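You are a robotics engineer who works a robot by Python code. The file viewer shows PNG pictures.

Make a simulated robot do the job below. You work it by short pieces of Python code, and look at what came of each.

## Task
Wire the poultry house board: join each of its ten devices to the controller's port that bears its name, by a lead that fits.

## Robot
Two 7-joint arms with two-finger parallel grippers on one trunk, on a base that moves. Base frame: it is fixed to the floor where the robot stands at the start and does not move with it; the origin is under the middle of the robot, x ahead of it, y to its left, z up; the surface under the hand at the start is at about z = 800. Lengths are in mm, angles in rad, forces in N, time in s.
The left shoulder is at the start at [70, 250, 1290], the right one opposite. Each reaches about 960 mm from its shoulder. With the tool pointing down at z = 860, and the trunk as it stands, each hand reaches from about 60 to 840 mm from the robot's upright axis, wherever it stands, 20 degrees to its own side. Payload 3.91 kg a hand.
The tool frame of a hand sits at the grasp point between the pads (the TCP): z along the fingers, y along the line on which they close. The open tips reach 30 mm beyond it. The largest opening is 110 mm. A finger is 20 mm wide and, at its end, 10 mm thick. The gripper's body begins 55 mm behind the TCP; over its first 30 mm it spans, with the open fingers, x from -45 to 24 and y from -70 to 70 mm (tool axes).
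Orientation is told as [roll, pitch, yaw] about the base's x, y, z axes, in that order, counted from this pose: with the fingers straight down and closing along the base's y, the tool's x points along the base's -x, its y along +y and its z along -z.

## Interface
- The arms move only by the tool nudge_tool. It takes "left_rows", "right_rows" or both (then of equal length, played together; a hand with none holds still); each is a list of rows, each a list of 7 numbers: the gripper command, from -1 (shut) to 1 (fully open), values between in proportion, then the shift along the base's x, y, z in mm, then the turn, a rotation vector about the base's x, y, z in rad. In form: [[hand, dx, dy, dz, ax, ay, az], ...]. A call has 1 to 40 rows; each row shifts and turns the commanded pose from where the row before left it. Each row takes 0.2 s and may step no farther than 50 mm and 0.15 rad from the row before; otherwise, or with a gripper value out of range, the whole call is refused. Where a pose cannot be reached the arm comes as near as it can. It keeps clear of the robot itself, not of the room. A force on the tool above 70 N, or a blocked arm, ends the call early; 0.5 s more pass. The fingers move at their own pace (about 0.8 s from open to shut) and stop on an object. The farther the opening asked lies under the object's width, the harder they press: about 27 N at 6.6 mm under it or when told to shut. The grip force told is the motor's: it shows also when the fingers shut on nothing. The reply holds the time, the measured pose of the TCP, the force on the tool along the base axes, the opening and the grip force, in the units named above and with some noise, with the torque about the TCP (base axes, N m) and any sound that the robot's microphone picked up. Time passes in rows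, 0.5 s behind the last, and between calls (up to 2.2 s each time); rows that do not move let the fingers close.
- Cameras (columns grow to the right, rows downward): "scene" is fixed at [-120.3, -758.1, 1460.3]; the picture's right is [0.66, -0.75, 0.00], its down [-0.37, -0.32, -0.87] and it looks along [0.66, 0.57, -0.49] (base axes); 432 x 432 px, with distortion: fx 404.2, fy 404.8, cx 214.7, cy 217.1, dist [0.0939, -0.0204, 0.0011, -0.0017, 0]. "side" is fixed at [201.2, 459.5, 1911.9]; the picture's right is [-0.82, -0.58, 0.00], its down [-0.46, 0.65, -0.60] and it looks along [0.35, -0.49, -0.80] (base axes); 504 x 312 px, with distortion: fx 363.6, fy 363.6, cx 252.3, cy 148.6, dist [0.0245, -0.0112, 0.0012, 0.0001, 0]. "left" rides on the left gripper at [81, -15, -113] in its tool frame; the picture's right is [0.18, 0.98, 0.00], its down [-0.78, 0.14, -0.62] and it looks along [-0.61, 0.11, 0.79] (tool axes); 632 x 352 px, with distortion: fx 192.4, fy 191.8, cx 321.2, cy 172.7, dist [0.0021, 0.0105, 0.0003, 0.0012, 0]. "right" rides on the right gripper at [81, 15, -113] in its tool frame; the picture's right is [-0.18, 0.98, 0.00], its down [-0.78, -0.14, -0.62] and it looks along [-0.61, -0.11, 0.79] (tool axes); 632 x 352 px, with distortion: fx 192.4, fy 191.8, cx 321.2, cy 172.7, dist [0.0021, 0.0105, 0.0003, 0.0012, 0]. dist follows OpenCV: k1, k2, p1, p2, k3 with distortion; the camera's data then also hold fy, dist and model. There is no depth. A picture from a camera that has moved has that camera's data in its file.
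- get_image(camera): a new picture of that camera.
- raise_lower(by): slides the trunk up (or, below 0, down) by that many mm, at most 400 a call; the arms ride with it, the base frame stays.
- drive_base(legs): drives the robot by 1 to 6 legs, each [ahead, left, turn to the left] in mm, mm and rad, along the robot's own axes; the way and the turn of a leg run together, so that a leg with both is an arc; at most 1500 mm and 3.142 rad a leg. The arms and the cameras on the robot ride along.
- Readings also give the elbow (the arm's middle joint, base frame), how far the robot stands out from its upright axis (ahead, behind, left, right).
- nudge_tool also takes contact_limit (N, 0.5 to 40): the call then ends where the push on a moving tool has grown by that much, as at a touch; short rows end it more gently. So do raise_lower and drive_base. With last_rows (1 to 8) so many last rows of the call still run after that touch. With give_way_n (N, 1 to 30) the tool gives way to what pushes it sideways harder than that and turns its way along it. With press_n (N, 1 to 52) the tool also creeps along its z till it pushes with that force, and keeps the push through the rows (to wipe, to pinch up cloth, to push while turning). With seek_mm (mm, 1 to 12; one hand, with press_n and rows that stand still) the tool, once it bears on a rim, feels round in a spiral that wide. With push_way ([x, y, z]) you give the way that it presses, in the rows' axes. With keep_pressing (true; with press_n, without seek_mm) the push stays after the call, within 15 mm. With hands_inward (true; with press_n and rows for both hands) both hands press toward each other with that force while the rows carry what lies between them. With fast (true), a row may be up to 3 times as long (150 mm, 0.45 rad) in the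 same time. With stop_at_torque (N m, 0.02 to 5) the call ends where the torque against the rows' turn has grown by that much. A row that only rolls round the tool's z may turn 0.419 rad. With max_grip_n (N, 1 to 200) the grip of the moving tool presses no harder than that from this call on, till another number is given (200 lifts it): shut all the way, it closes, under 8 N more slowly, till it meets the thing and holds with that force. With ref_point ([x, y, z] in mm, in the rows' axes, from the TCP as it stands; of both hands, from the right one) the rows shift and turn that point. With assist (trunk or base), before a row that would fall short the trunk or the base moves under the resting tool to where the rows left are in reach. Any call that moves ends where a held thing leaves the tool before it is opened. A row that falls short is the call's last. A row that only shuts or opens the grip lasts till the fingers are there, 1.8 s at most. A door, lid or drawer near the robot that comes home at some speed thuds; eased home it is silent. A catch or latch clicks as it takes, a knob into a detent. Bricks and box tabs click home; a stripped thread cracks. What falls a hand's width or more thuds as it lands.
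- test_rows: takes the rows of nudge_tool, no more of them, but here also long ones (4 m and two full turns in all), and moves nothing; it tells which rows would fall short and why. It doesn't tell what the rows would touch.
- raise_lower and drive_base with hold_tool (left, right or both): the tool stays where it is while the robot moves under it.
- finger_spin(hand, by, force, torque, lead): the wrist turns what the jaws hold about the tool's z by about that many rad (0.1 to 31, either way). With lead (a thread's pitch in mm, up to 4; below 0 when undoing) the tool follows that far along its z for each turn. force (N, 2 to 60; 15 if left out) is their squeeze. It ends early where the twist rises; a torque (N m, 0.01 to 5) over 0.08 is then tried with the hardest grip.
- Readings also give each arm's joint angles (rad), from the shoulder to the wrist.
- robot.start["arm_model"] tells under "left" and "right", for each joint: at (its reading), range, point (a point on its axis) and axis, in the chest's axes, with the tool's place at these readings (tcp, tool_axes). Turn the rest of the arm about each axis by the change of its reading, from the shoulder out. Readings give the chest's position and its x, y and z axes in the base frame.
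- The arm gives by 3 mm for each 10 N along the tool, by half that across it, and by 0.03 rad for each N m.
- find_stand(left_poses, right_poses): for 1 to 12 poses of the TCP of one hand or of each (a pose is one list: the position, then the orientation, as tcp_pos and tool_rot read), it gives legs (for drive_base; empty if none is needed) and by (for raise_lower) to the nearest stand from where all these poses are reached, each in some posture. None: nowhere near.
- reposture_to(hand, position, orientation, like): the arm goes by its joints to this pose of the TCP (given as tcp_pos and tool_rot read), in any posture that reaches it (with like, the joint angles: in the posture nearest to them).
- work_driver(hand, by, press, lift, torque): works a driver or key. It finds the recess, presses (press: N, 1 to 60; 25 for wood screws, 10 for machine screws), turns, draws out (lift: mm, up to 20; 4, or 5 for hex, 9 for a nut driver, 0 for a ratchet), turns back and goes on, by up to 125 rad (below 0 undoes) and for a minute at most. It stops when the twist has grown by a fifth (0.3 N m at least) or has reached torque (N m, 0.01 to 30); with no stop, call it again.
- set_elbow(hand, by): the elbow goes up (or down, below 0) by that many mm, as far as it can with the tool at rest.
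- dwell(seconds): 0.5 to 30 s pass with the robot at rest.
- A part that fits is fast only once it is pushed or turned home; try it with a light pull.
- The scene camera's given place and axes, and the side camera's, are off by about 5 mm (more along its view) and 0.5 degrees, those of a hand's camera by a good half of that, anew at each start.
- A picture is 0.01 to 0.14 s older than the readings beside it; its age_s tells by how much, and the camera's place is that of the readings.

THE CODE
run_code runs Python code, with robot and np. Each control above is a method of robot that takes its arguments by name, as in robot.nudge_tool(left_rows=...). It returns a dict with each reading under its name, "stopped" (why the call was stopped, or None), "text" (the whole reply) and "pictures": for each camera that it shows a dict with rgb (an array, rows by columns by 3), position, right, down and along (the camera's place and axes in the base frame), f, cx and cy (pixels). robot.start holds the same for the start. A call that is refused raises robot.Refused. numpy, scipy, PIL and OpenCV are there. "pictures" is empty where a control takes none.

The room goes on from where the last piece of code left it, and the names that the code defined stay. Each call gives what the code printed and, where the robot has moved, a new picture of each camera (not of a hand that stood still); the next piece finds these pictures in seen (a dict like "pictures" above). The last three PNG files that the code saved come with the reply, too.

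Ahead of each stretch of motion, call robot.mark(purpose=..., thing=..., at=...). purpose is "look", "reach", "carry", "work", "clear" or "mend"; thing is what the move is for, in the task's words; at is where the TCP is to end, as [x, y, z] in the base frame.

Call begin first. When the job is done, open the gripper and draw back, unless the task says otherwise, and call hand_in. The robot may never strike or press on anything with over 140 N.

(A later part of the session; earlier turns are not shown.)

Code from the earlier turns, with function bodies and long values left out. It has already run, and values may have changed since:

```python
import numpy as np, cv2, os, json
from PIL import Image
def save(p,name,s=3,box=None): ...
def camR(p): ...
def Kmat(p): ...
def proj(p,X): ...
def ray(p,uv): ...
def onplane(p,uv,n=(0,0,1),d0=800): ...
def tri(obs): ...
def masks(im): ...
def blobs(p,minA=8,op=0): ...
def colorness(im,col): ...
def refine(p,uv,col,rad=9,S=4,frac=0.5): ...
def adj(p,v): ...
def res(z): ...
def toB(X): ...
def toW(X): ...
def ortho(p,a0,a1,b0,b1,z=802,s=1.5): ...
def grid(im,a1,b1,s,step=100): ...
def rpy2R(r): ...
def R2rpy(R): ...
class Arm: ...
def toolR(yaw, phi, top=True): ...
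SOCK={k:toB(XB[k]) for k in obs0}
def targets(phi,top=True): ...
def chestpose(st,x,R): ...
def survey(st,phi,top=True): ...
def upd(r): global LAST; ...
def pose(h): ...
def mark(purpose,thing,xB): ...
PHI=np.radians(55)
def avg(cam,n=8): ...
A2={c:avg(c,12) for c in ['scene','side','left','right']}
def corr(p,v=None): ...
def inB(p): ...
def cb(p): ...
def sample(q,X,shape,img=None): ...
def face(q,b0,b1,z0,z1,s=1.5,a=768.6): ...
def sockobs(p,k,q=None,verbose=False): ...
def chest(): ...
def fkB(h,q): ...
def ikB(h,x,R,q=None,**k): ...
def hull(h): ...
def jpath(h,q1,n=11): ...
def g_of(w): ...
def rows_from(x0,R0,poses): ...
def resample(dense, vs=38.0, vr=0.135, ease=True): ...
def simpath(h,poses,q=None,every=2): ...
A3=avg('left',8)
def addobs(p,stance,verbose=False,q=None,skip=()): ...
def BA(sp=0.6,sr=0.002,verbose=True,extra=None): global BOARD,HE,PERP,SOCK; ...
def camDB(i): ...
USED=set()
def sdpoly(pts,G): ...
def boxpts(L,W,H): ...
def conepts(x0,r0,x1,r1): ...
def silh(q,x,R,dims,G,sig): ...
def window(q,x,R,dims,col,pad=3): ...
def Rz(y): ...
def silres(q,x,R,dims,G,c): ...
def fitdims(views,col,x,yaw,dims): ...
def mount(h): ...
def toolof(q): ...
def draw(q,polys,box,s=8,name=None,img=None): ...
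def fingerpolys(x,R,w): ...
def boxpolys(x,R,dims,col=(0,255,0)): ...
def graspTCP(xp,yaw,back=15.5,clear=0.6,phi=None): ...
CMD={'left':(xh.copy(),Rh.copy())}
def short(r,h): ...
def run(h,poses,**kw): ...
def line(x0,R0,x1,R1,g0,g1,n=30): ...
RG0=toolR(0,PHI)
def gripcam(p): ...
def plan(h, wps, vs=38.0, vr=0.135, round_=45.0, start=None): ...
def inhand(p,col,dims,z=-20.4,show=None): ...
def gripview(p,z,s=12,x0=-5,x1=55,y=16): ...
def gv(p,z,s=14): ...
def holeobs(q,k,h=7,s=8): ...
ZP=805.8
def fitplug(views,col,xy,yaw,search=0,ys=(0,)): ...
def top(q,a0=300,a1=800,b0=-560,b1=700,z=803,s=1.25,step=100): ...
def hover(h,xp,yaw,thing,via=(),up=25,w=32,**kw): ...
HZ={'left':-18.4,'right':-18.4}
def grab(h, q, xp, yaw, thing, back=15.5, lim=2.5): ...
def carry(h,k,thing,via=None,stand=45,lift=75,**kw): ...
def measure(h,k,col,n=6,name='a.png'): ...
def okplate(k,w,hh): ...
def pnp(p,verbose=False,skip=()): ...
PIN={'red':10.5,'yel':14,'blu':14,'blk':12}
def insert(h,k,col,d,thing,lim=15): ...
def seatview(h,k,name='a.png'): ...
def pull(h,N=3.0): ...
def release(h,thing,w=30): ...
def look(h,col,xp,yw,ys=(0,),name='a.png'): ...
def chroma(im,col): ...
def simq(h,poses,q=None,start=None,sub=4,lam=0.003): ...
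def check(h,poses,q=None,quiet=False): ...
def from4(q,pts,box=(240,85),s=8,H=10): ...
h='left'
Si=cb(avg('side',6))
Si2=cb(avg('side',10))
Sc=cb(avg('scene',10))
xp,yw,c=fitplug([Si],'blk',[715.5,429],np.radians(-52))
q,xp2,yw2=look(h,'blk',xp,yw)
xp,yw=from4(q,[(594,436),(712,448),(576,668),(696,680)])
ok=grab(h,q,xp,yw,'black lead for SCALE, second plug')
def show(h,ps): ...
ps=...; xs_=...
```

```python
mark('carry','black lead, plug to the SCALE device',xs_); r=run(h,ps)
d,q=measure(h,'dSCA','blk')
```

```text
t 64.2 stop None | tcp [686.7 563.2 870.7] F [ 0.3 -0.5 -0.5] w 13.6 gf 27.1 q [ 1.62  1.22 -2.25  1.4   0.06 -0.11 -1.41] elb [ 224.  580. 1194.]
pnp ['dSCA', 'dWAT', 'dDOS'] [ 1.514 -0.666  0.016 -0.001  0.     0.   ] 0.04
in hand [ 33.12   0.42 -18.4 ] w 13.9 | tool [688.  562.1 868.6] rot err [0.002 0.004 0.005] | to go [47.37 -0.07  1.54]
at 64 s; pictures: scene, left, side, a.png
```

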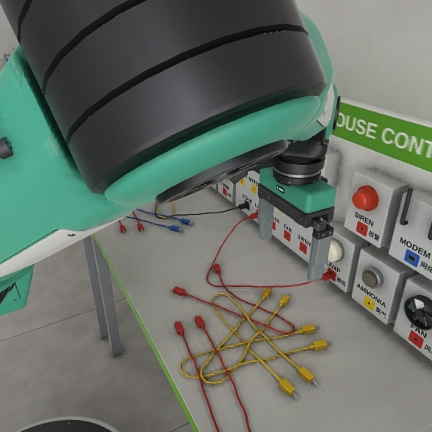

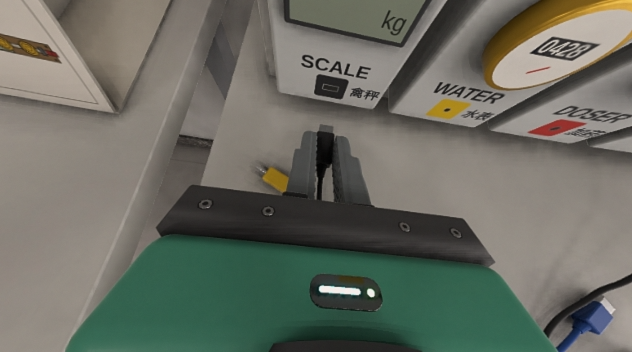

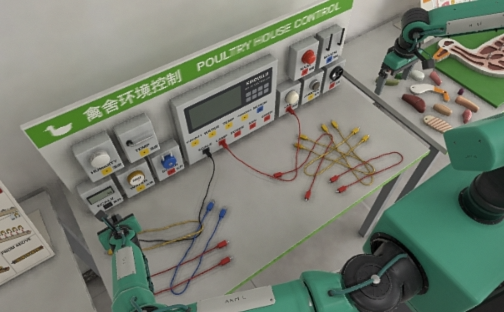

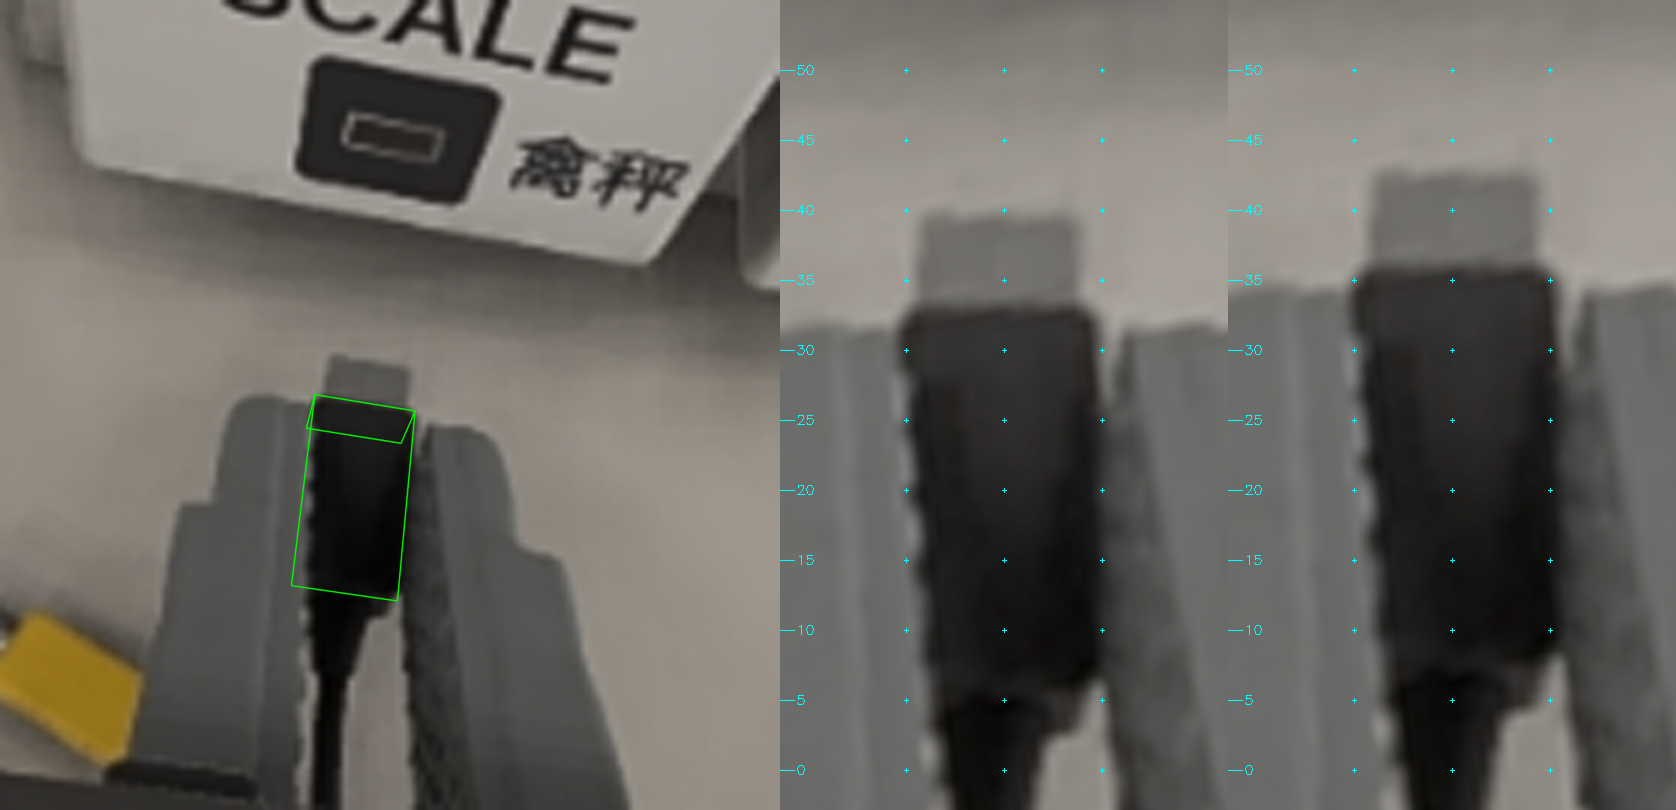

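```python
PIN['blk']=9.5
def plugin(h,k,col,d,thing,lim=15,N=2.5):
    r,left=insert(h,k,col,d,thing,lim); q=seatview(h,k)
    snap='snap' in r['text'] or 'click' in r['text']
    if snap and abs(left)<2.5:
        ok=pull(h,N)
        if ok: USED.add(k)
        return ok,q
    return False,q
ok,q=plugin(h,'dSCA','blk',d,'black plug into the SCALE device'); print(ok)
Si=cb(avg('side',8)); Image.fromarray(top(Si,320,800,100,700,804,2.5,50)).save('b.png')
```

```text
t 67.3 stop stopped in row 10 (left hand): the force on the tool changed by as much as was asked; the commanded pose now lies on the row's line, as far along as the tool got | tcp [735.1 563.8 870.9] F [-3.6  0.5 -0.7] w 13.6 gf 27.3 q [ 1.6   1.1  -2.27  1.24  0.1  -0.05 -1.36] elb [ 276.  558. 1195.]
   >> heard: snap
   >> stopped in row 10 (left hand): the force on the tool changed by as much as was asked; the commanded pose now lies on the row's line, as far along as the tool got
went 48.4 of 47.4 snap
pnp ['dWAT', 'dDOS'] [1.992 0.705 0.594 0.    0.001 0.001] 0.05
tool [735.3 562.  870.2] rel socket [ 33.    0.6 -18.5]
t 68.0 stop None | tcp [735.  563.8 870.7] F [ 2.7  3.7 -1.1] w 13.6 gf 26.7 q [ 1.6   1.1  -2.26  1.24  0.09 -0.06 -1.36] elb [ 269.  559. 1196.]
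   >> left_mean force: [3.72, 1.53, -1.33]
   >> right_mean force: [-0.02, 0.28, 0.09]
pull 2.7 N, moved -0.1 of -2.9
True
at 68 s; pictures: scene, left, side, a.png, b.png
```

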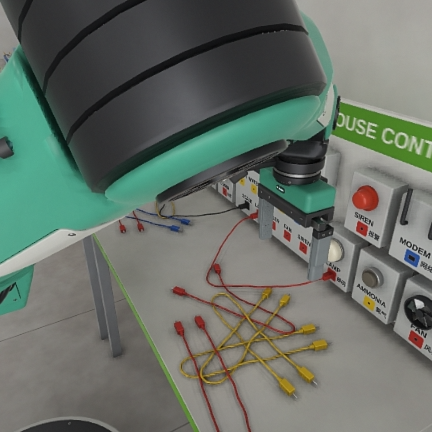

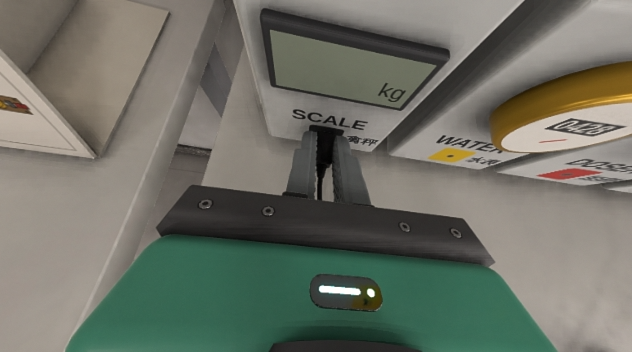

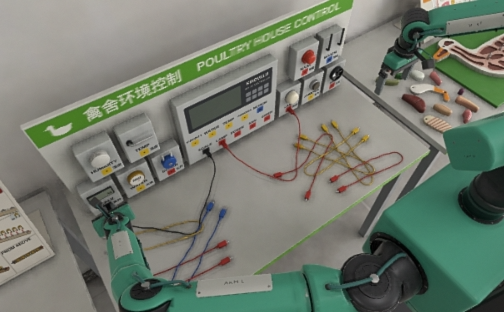

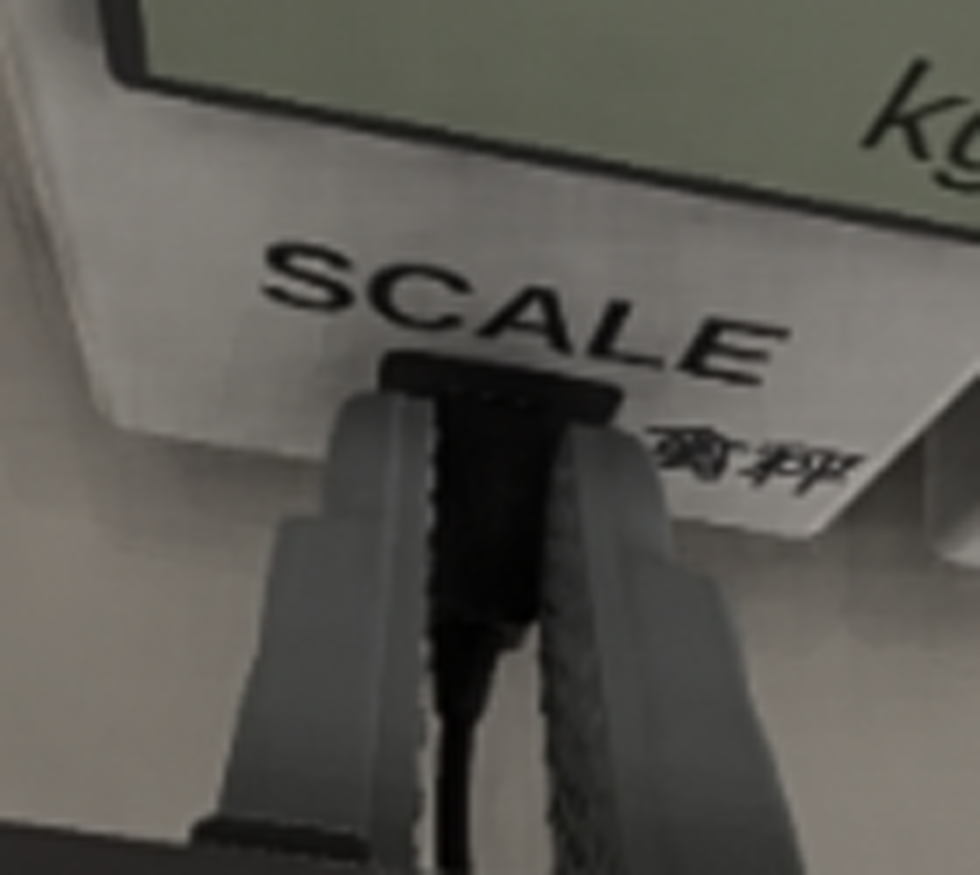

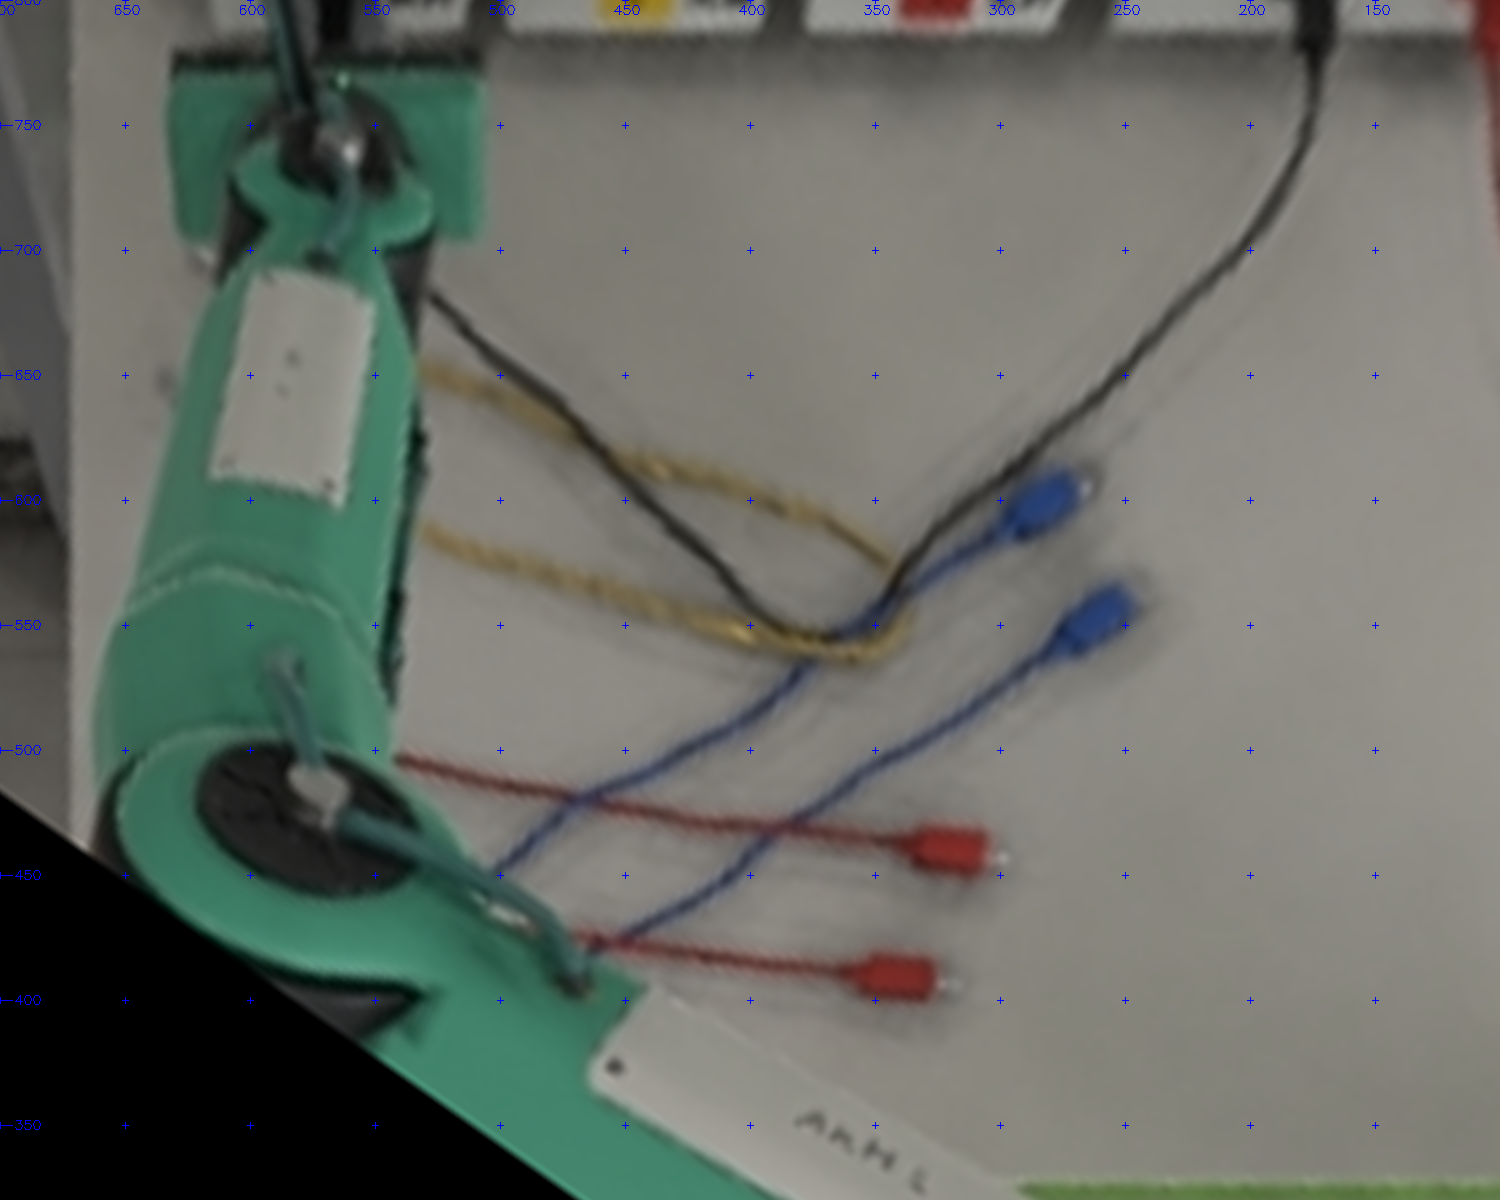

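```python
def synth(h,x,R):
    c,M=mount(h); q=dict(A3 if h=='left' else A2['right']); q['position']=x+R@c; q['right'],q['down'],q['along']=M@R.T; return corr(q)
qs=synth('left',np.array([688,562.1,868.6]),RG0)
print(onplane(qs,[(271.3,167),(288.8,177.5),(263,177),(285.5,190)],(0,0,1),811))
Image.fromarray(np.hstack([top(cb(avg('scene',8)),500,800,400,700,804,2.5,50),top(q,500,800,400,700,808,2.5,50)])).save('a.png')
```

```text
[[697.799 606.962 811.   ]
 [689.605 588.583 811.   ]
 [686.673 612.897 811.   ]
 [676.877 589.827 811.   ]]
at 68 s; pictures: a.png
```

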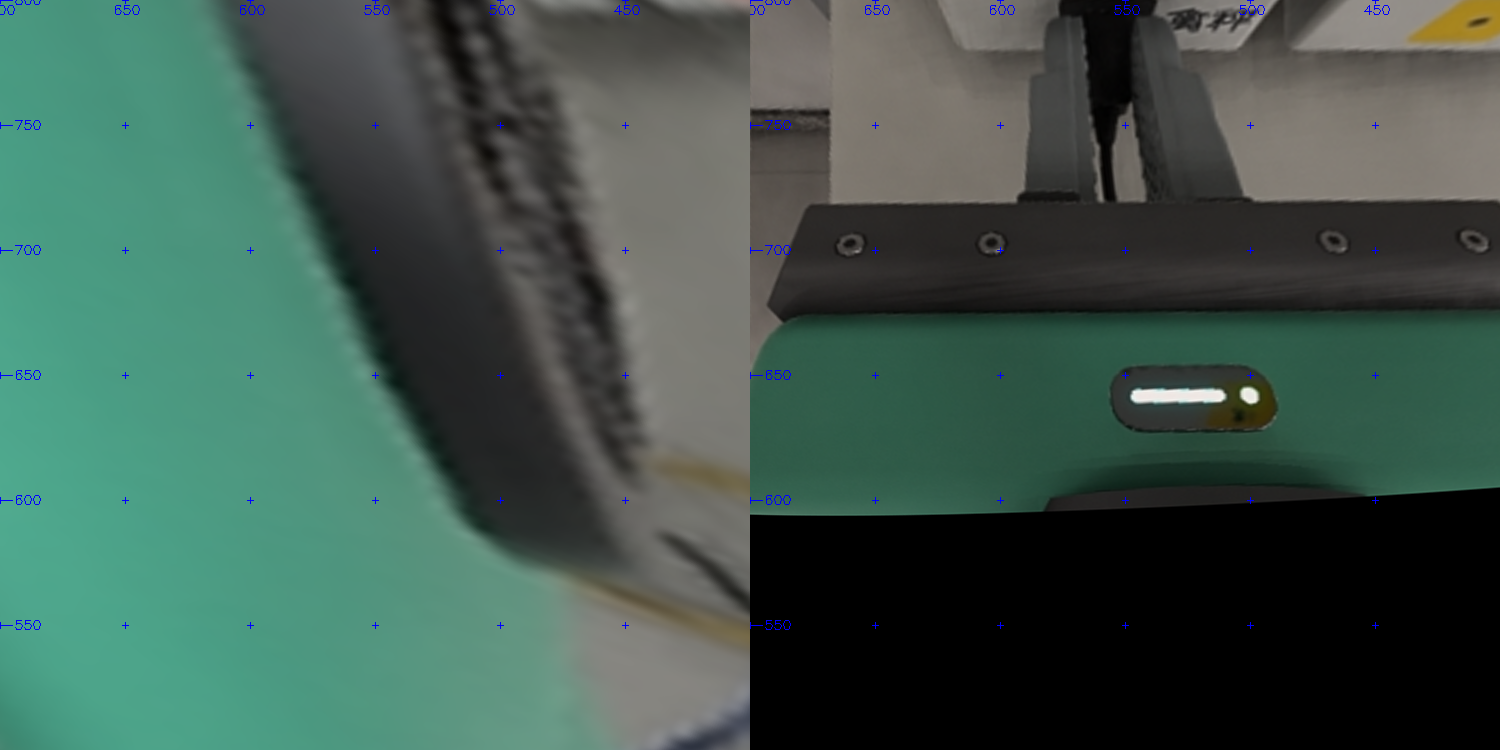

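```python
h='left'; xp,yw=np.array([691.4,609.8,ZP]),np.radians(66); xg,Rg=graspTCP(xp,yw)
release(h,'black plug in the SCALE device'); x0=CMD[h][0]
via=[(x0+[-42,0,35],RG0,None),(xg+[-8,-3,72],toolR(np.radians(50),PHI),None)]
ps=plan(h,via+[(xg+[0,0,25],Rg,g_of(32))],round_=40); show(h,ps)
r=hover(h,xp,yw,'yellow lead for WATER, first plug',via=via,round_=40,w=32)
if r: q,xp,yw=look(h,'yel',xp,yw)
```

```text
t 68.5 stop None | tcp [733.6 563.2 873. ] F [-0.   0.6 -1. ] w 30.2 gf 0.1 q [ 1.6   1.1  -2.26  1.24  0.09 -0.05 -1.37] elb [ 269.  560. 1196.]
[720. 563. 885.] [ 1.67  1.13 -2.33  1.31  0.1  -0.07 -1.37] 0.08 0.0 [ 260.  568. 1207.]
[692. 564. 904.] [ 1.83  1.2  -2.47  1.43  0.12 -0.1  -1.4 ] 0.16 0.0 [ 234.  580. 1227.]
[689. 566. 904.] [ 1.86  1.19 -2.5   1.48  0.18 -0.25 -1.37] 0.15 0.0 [ 237.  578. 1232.]
[686. 567. 904.] [ 1.87  1.17 -2.51  1.51  0.24 -0.39 -1.33] 0.14 0.0 [ 241.  576. 1235.]
[683. 568. 903.] [ 1.86  1.15 -2.51  1.54  0.29 -0.53 -1.29] 0.14 0.0 [ 248.  572. 1236.]
[679. 570. 902.] [ 1.85  1.13 -2.5   1.55  0.35 -0.66 -1.24] 0.13 0.0 [ 258.  568. 1237.]
[677. 572. 900.] [ 1.84  1.09 -2.49  1.55  0.41 -0.78 -1.19] 0.12 0.0 [ 270.  561. 1237.]
[674. 573. 898.] [ 1.82  1.06 -2.47  1.54  0.48 -0.89 -1.14] 0.11 0.0 [ 283.  554. 1237.]
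[672. 574. 895.] [ 1.79  1.01 -2.46  1.51  0.55 -0.99 -1.09] 0.1 0.0 [ 298.  544. 1235.]
[673. 577. 875.] [ 1.73  0.95 -2.44  1.44  0.62 -1.05 -1.02] 0.07 0.0 [ 319.  530. 1224.]
[676. 578. 858.] [ 1.67  0.9  -2.42  1.37  0.69 -1.1  -0.98] 0.08 0.0 [ 338.  515. 1212.]
[677. 578. 851.] [ 1.64  0.87 -2.41  1.33  0.72 -1.12 -0.96] 0.04 0.0 [ 345.  509. 1206.]
rows 12 min margin 0.06 max err 0.0 max dq 0.16 elbow z min 1206 end q [ 1.64  0.87 -2.41  1.33  0.72 -1.12 -0.96] elbow [ 345.  509. 1206.] | every row is in reach
t 72.1 stop None | tcp [676.  577.8 850.8] F [-0.3 -1.  -0.4] w 31.8 gf 0.1 q [ 1.47  0.97 -2.08  1.34  0.6  -1.21 -1.09] elb [ 314.  528. 1167.]
pnp [] [0. 0. 0. 0. 0. 0.] None
plug [692.3 612.8 805.8] yaw 64.6 fit 0.146 tool [675.  580.4 849.9]
at 72 s; pictures: scene, left, side, a.png
```

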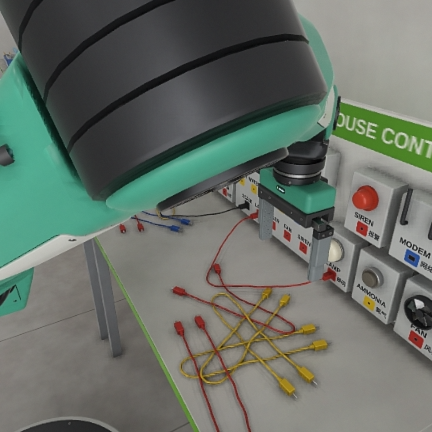

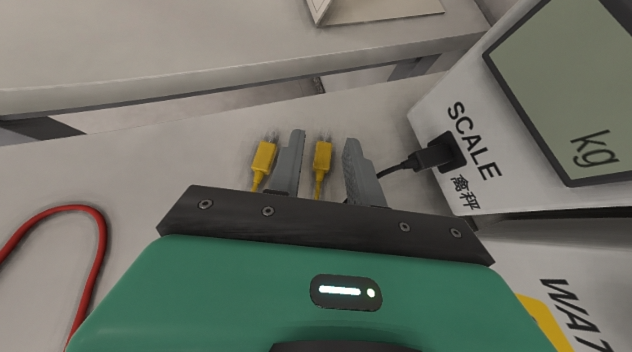

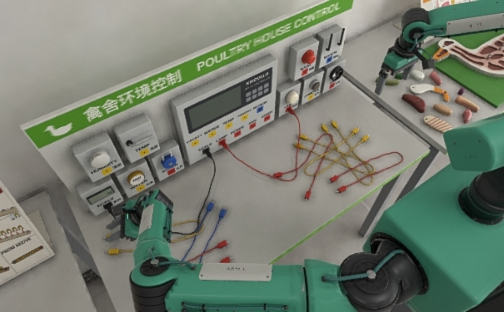

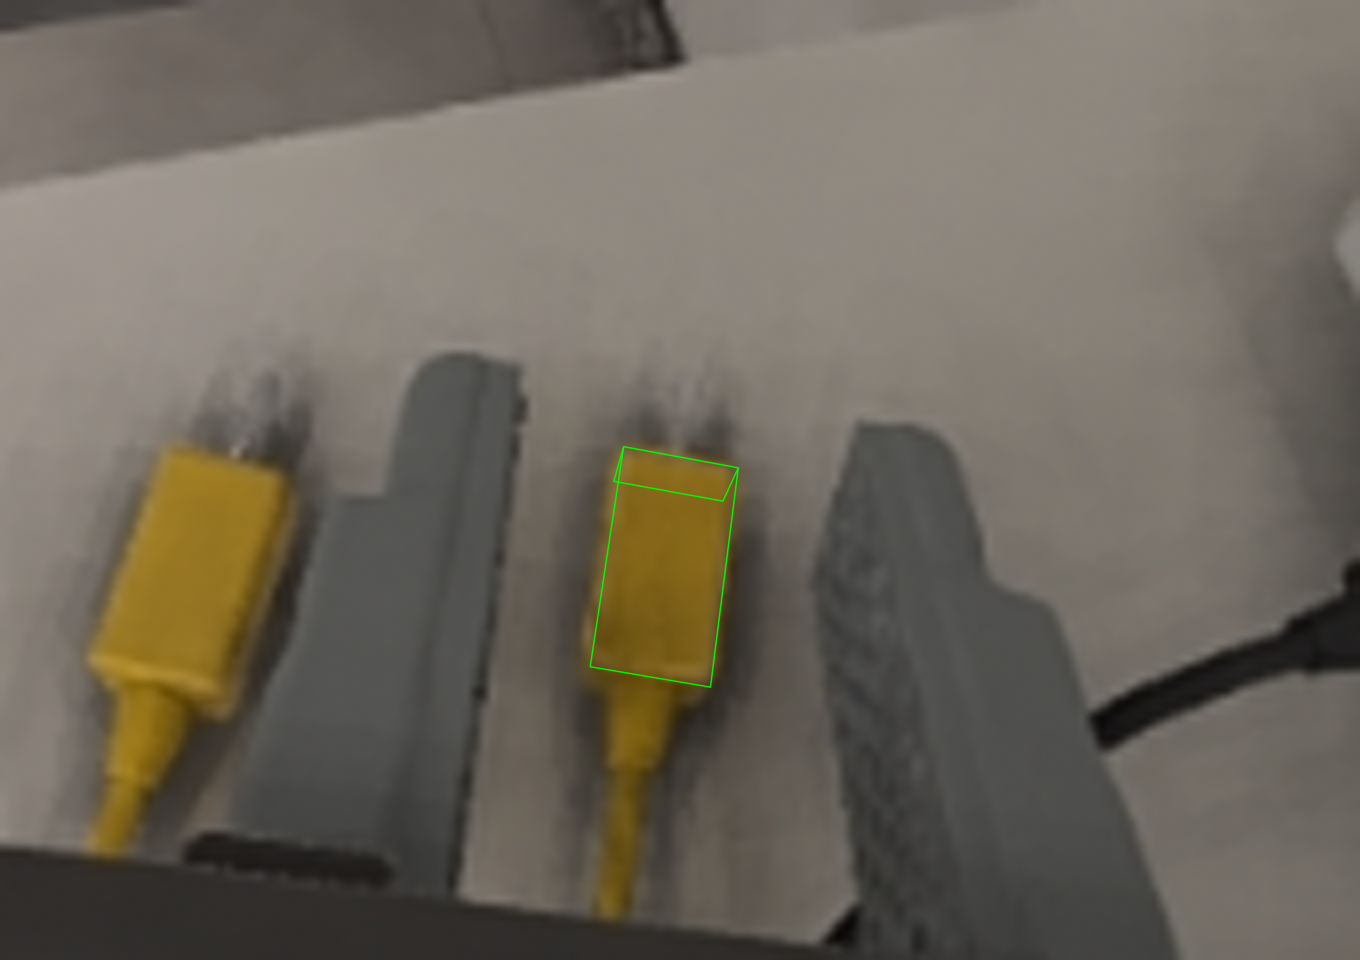

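```python
ok=grab(h,q,xp,yw,'yellow lead for WATER, first plug')
if ok:
    x0,R0=CMD[h]; xs_=SOCK['dWAT']-[34.3+47,0,HZ[h]]
    r=carry(h,'dWAT','yellow lead, plug to the WATER device',via=[(x0+[-12,-8,80],None,None),(xs_+[-22,25,28],RG0,None)],stand=47)
    if r: d,q=measure(h,'dWAT','yel')
```

```text
grab correction [2.6 1.4 0. ] turn 1.4 deg down -25.3
t 74.4 stop stopped in row 8 (left hand): the force on the tool changed by as much as was asked; the commanded pose now lies on the row's line, as far along as the tool got | tcp [678.  579.6 824.9] F [1.  0.8 0.5] w 31.8 gf 0.1 q [ 1.44  0.94 -2.11  1.29  0.59 -1.15 -1.06] elb [ 323.  521. 1157.]
   >> stopped in row 8 (left hand): the force on the tool changed by as much as was asked; the commanded pose now lies on the row's line, as far along as the tool got
t 74.9 stop None | tcp [677.7 579.5 826. ] F [ 0.7 -0.5  1.1] w 14.1 gf 26.9 q [ 1.44  0.94 -2.11  1.3   0.59 -1.15 -1.06] elb [ 323.  520. 1161.]
rows 11 min margin 0.35 max err 0.0 max dq 0.12 elbow z min 1164 end q [ 1.55  1.17 -2.14  1.63  0.16 -0.4  -1.5 ] elbow [ 250.  574. 1185.] | every row is in reach
t 78.2 stop None | tcp [685.1 446.6 869.6] F [ 0.2  0.3 -0.5] w 14.0 gf 26.4 q [ 1.51  1.18 -2.08  1.64  0.17 -0.4  -1.54] elb [ 241.  573. 1179.]
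pnp ['dWAT', 'dDOS'] [ 0.802 -0.342  0.867 -0.    -0.001  0.001] 0.03
hole off [ 0.    0.08 -0.44] 4.8 4.6
in hand [ 33.71   0.38 -18.4 ] w 14.2 | tool [687.  445.9 868.7] rot err [ 0.001 -0.004 -0.   ] | to go [47.56  1.37  1.19]
at 78 s; pictures: scene, left, side, a.png
```

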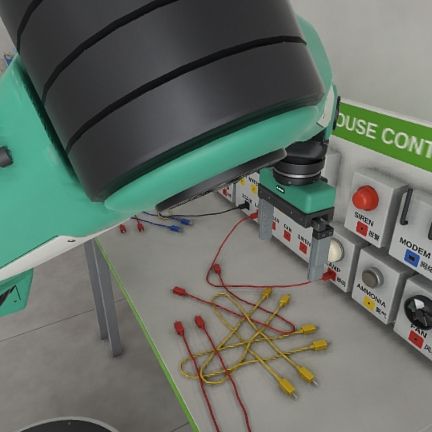

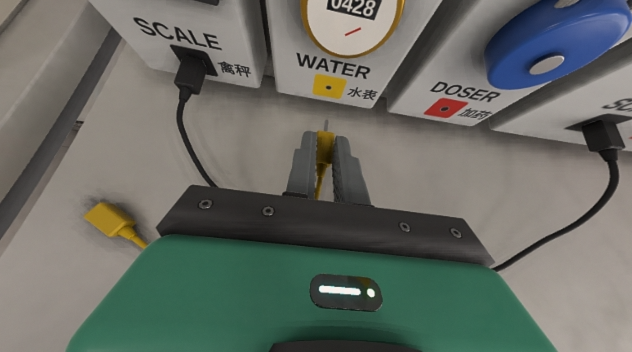

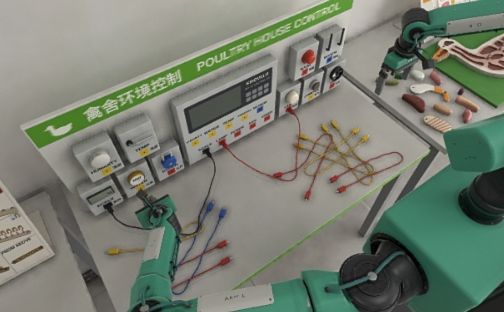

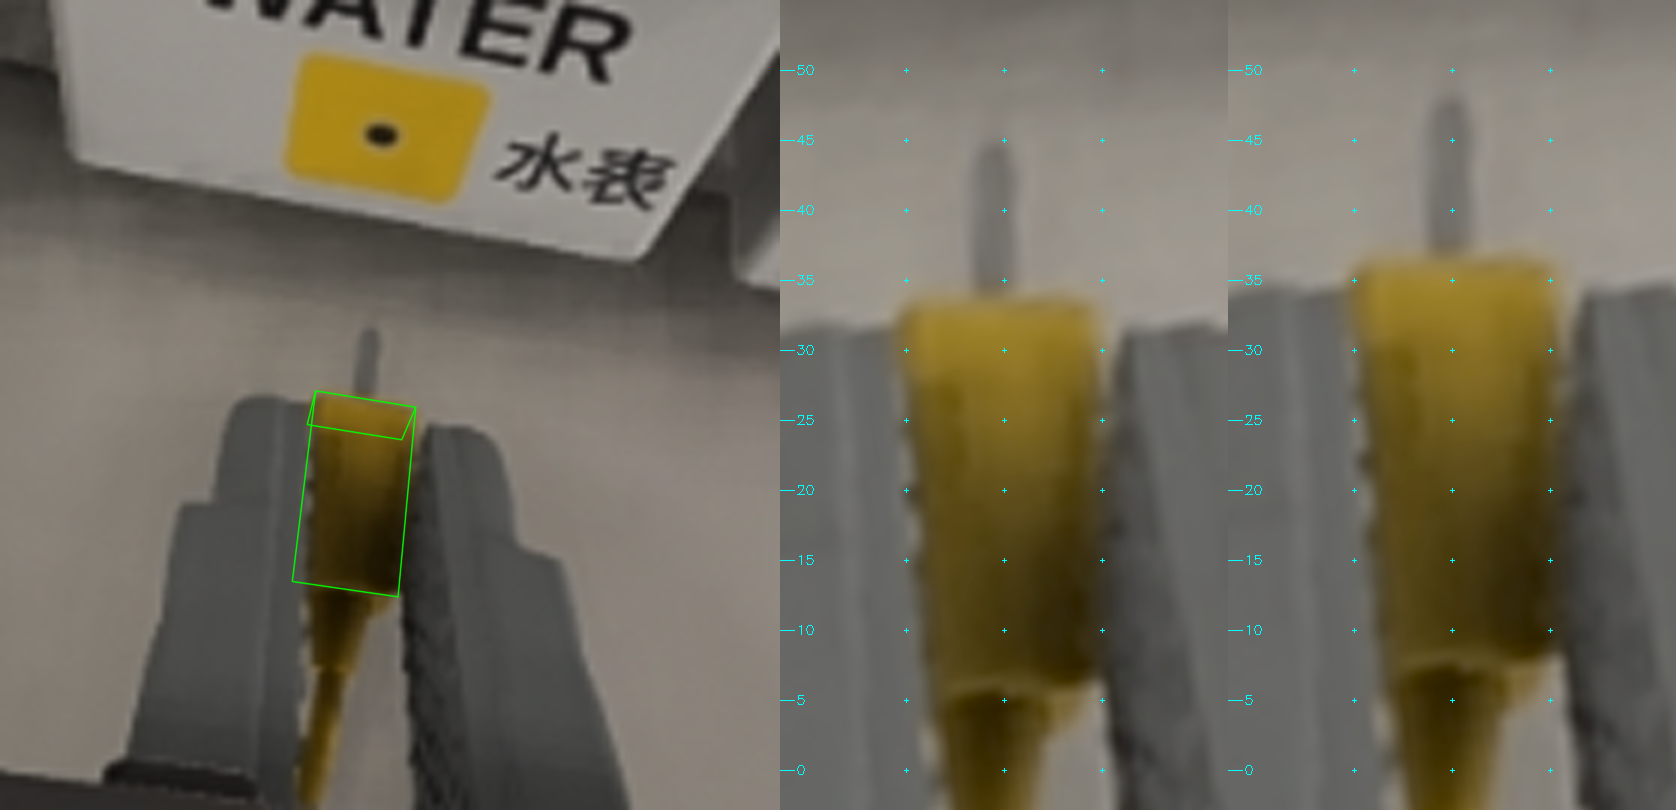

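```python
PIN['yel']=14.5; QS=q
ok,q=plugin(h,'dWAT','yel',d,'yellow plug into the WATER device'); print(ok)
Si=cb(avg('side',8))
xp,yw,c=fitplug([QS],'yel',[652,640],np.radians(62),ys=(-10,0,10)); print(xp,np.degrees(yw),c)
xp2,yw2,c=fitplug([Si],'yel',xp[:2],yw); print(xp2,np.degrees(yw2),c)
Image.fromarray(top(Si,320,800,100,700,804,2.5,50)).save('b.png')
```

```text
t 81.7 stop stopped in row 12 (left hand): the force on the tool changed by as much as was asked; the commanded pose now lies on the row's line, as far along as the tool got | tcp [734.3 449.5 872.2] F [-3.   0.1 -2. ] w 14.0 gf 26.6 q [ 1.55  1.07 -2.13  1.48  0.28 -0.34 -1.58] elb [ 283.  553. 1184.]
   >> heard: snap
   >> stopped in row 12 (left hand): the force on the tool changed by as much as was asked; the commanded pose now lies on the row's line, as far along as the tool got
went 49.2 of 47.6 snap
pnp ['dDOS'] [ 0.36  -0.878 -0.314 -0.001 -0.     0.   ] 0.01
tool [734.4 448.4 871. ] rel socket [ 33.9  -0.8 -19.2]
t 82.3 stop None | tcp [734.2 449.6 872.2] F [ 3.8 -0.7 -5.2] w 14.0 gf 26.8 q [ 1.55  1.07 -2.13  1.48  0.28 -0.34 -1.58] elb [ 284.  555. 1184.]
   >> left_mean force: [3.47, -0.47, -3.98]
   >> right_mean force: [0.47, 0.33, -0.37]
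pull 3.8 N, moved -0.0 of -2.6
True
[641.255 623.903 805.8  ] 60.37118615991743 0.1567908986511258
[639.921 621.337 805.8  ] 60.85474766531017 0.10666866618998755
at 82 s; pictures: scene, left, side, a.png, b.png
```

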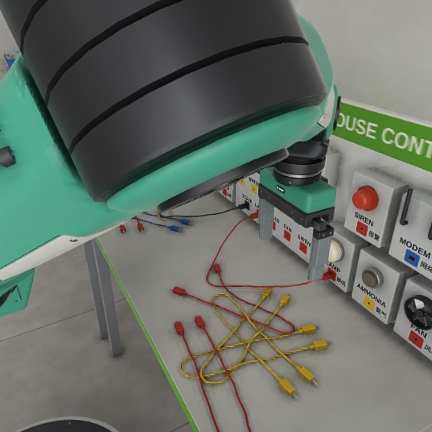

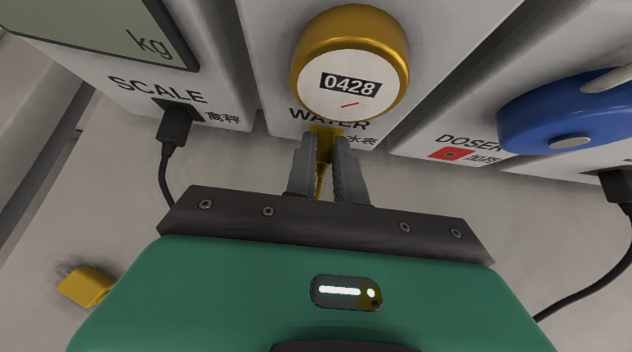

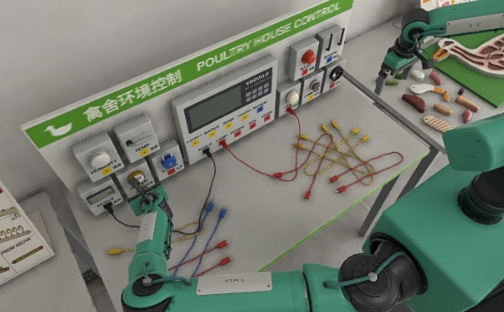

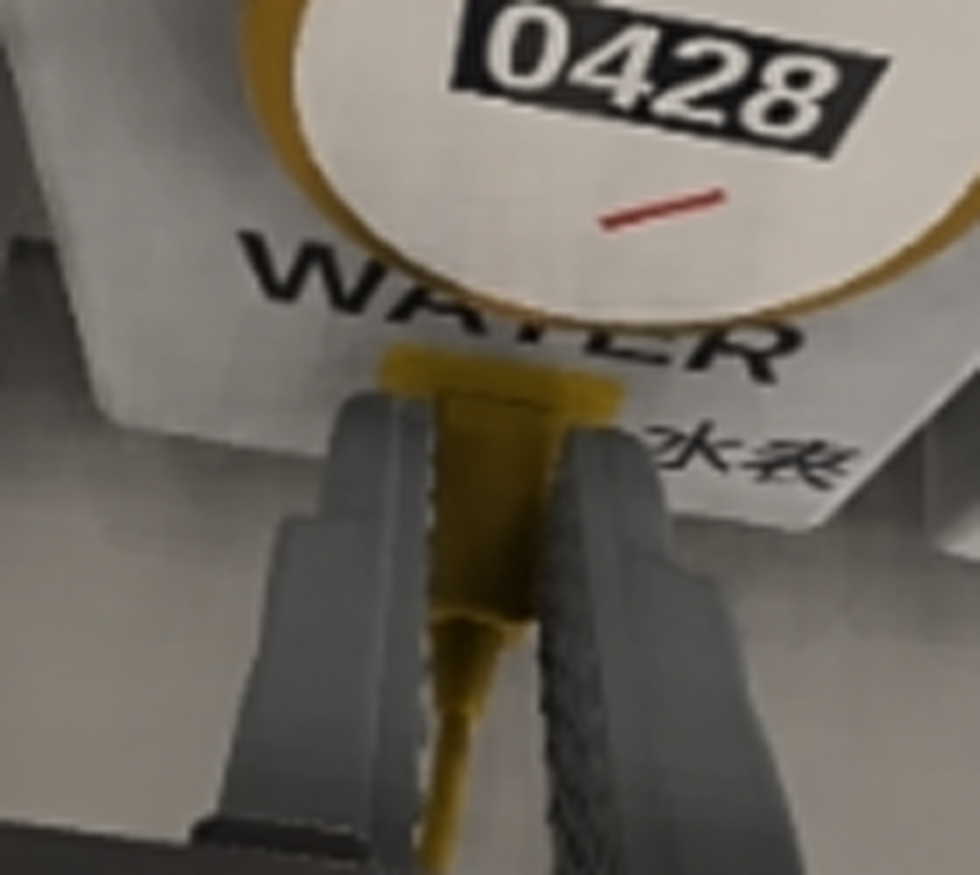

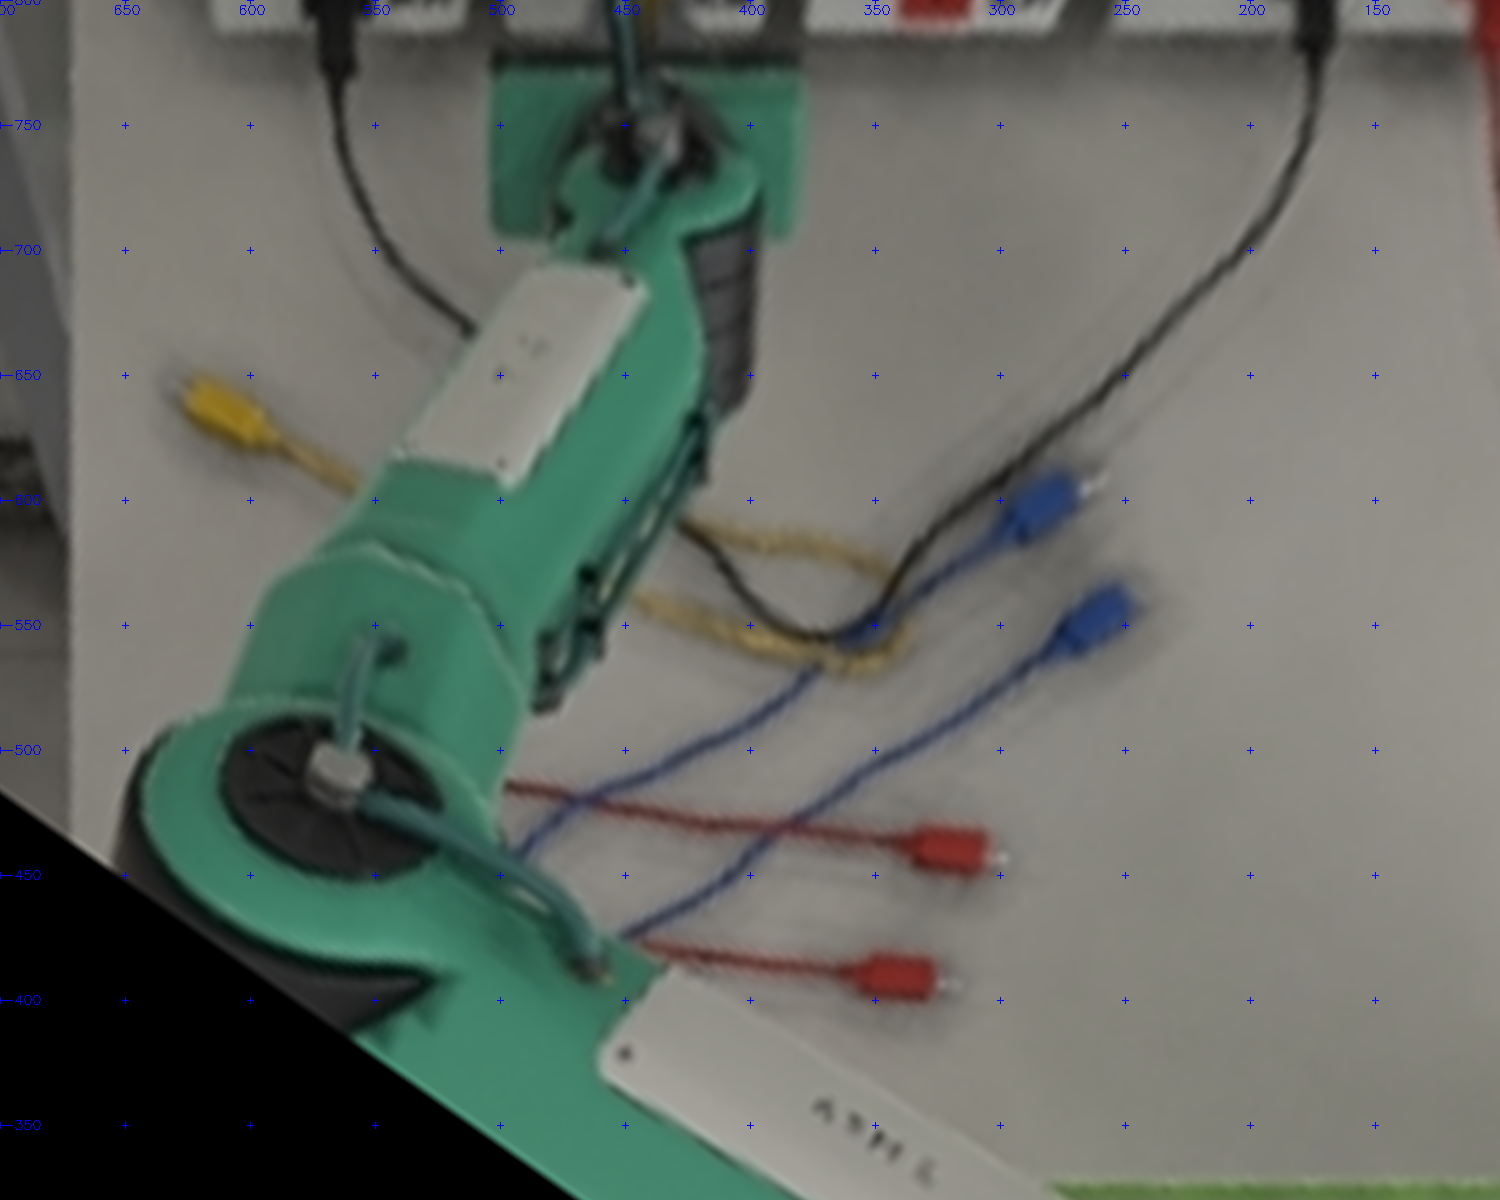

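```python
xp=(xp+xp2)/2; xg,Rg=graspTCP(xp,yw)
release(h,'yellow plug in the WATER device'); x0=CMD[h][0]
via=[(x0+[-48,0,38],RG0,None),(xg+[5,-25,75],toolR(np.radians(50),PHI),None)]
r=hover(h,xp,yw,'yellow lead for WATER, second plug',via=via,round_=50,w=32)
if r: q,xp,yw=look(h,'yel',xp,yw)
```

```text
t 83.0 stop None | tcp [734.1 448.9 872.6] F [ 0.8  0.1 -0.3] w 29.9 gf 0.0 q [ 1.54  1.08 -2.12  1.48  0.27 -0.34 -1.57] elb [ 276.  553. 1186.]
rows 11 min margin 0.39 max err 0.0 max dq 0.14 elbow z min 1174 end q [ 1.48  1.13 -2.1   1.54  0.46 -1.17 -1.09] elbow [ 263.  566. 1174.] | every row is in reach
t 85.6 stop None | tcp [623.6 591.7 852.9] F [ 1.3  0.  -0.4] w 31.5 gf 0.0 q [ 1.5   1.14 -2.11  1.55  0.47 -1.17 -1.09] elb [ 257.  564. 1173.]
pnp [] [0. 0. 0. 0. 0. 0.] None
plug [640.9 622.5 805.8] yaw 62.7 fit 0.132 tool [624.  592.2 852.3]
at 86 s; pictures: scene, left, side, a.png
```

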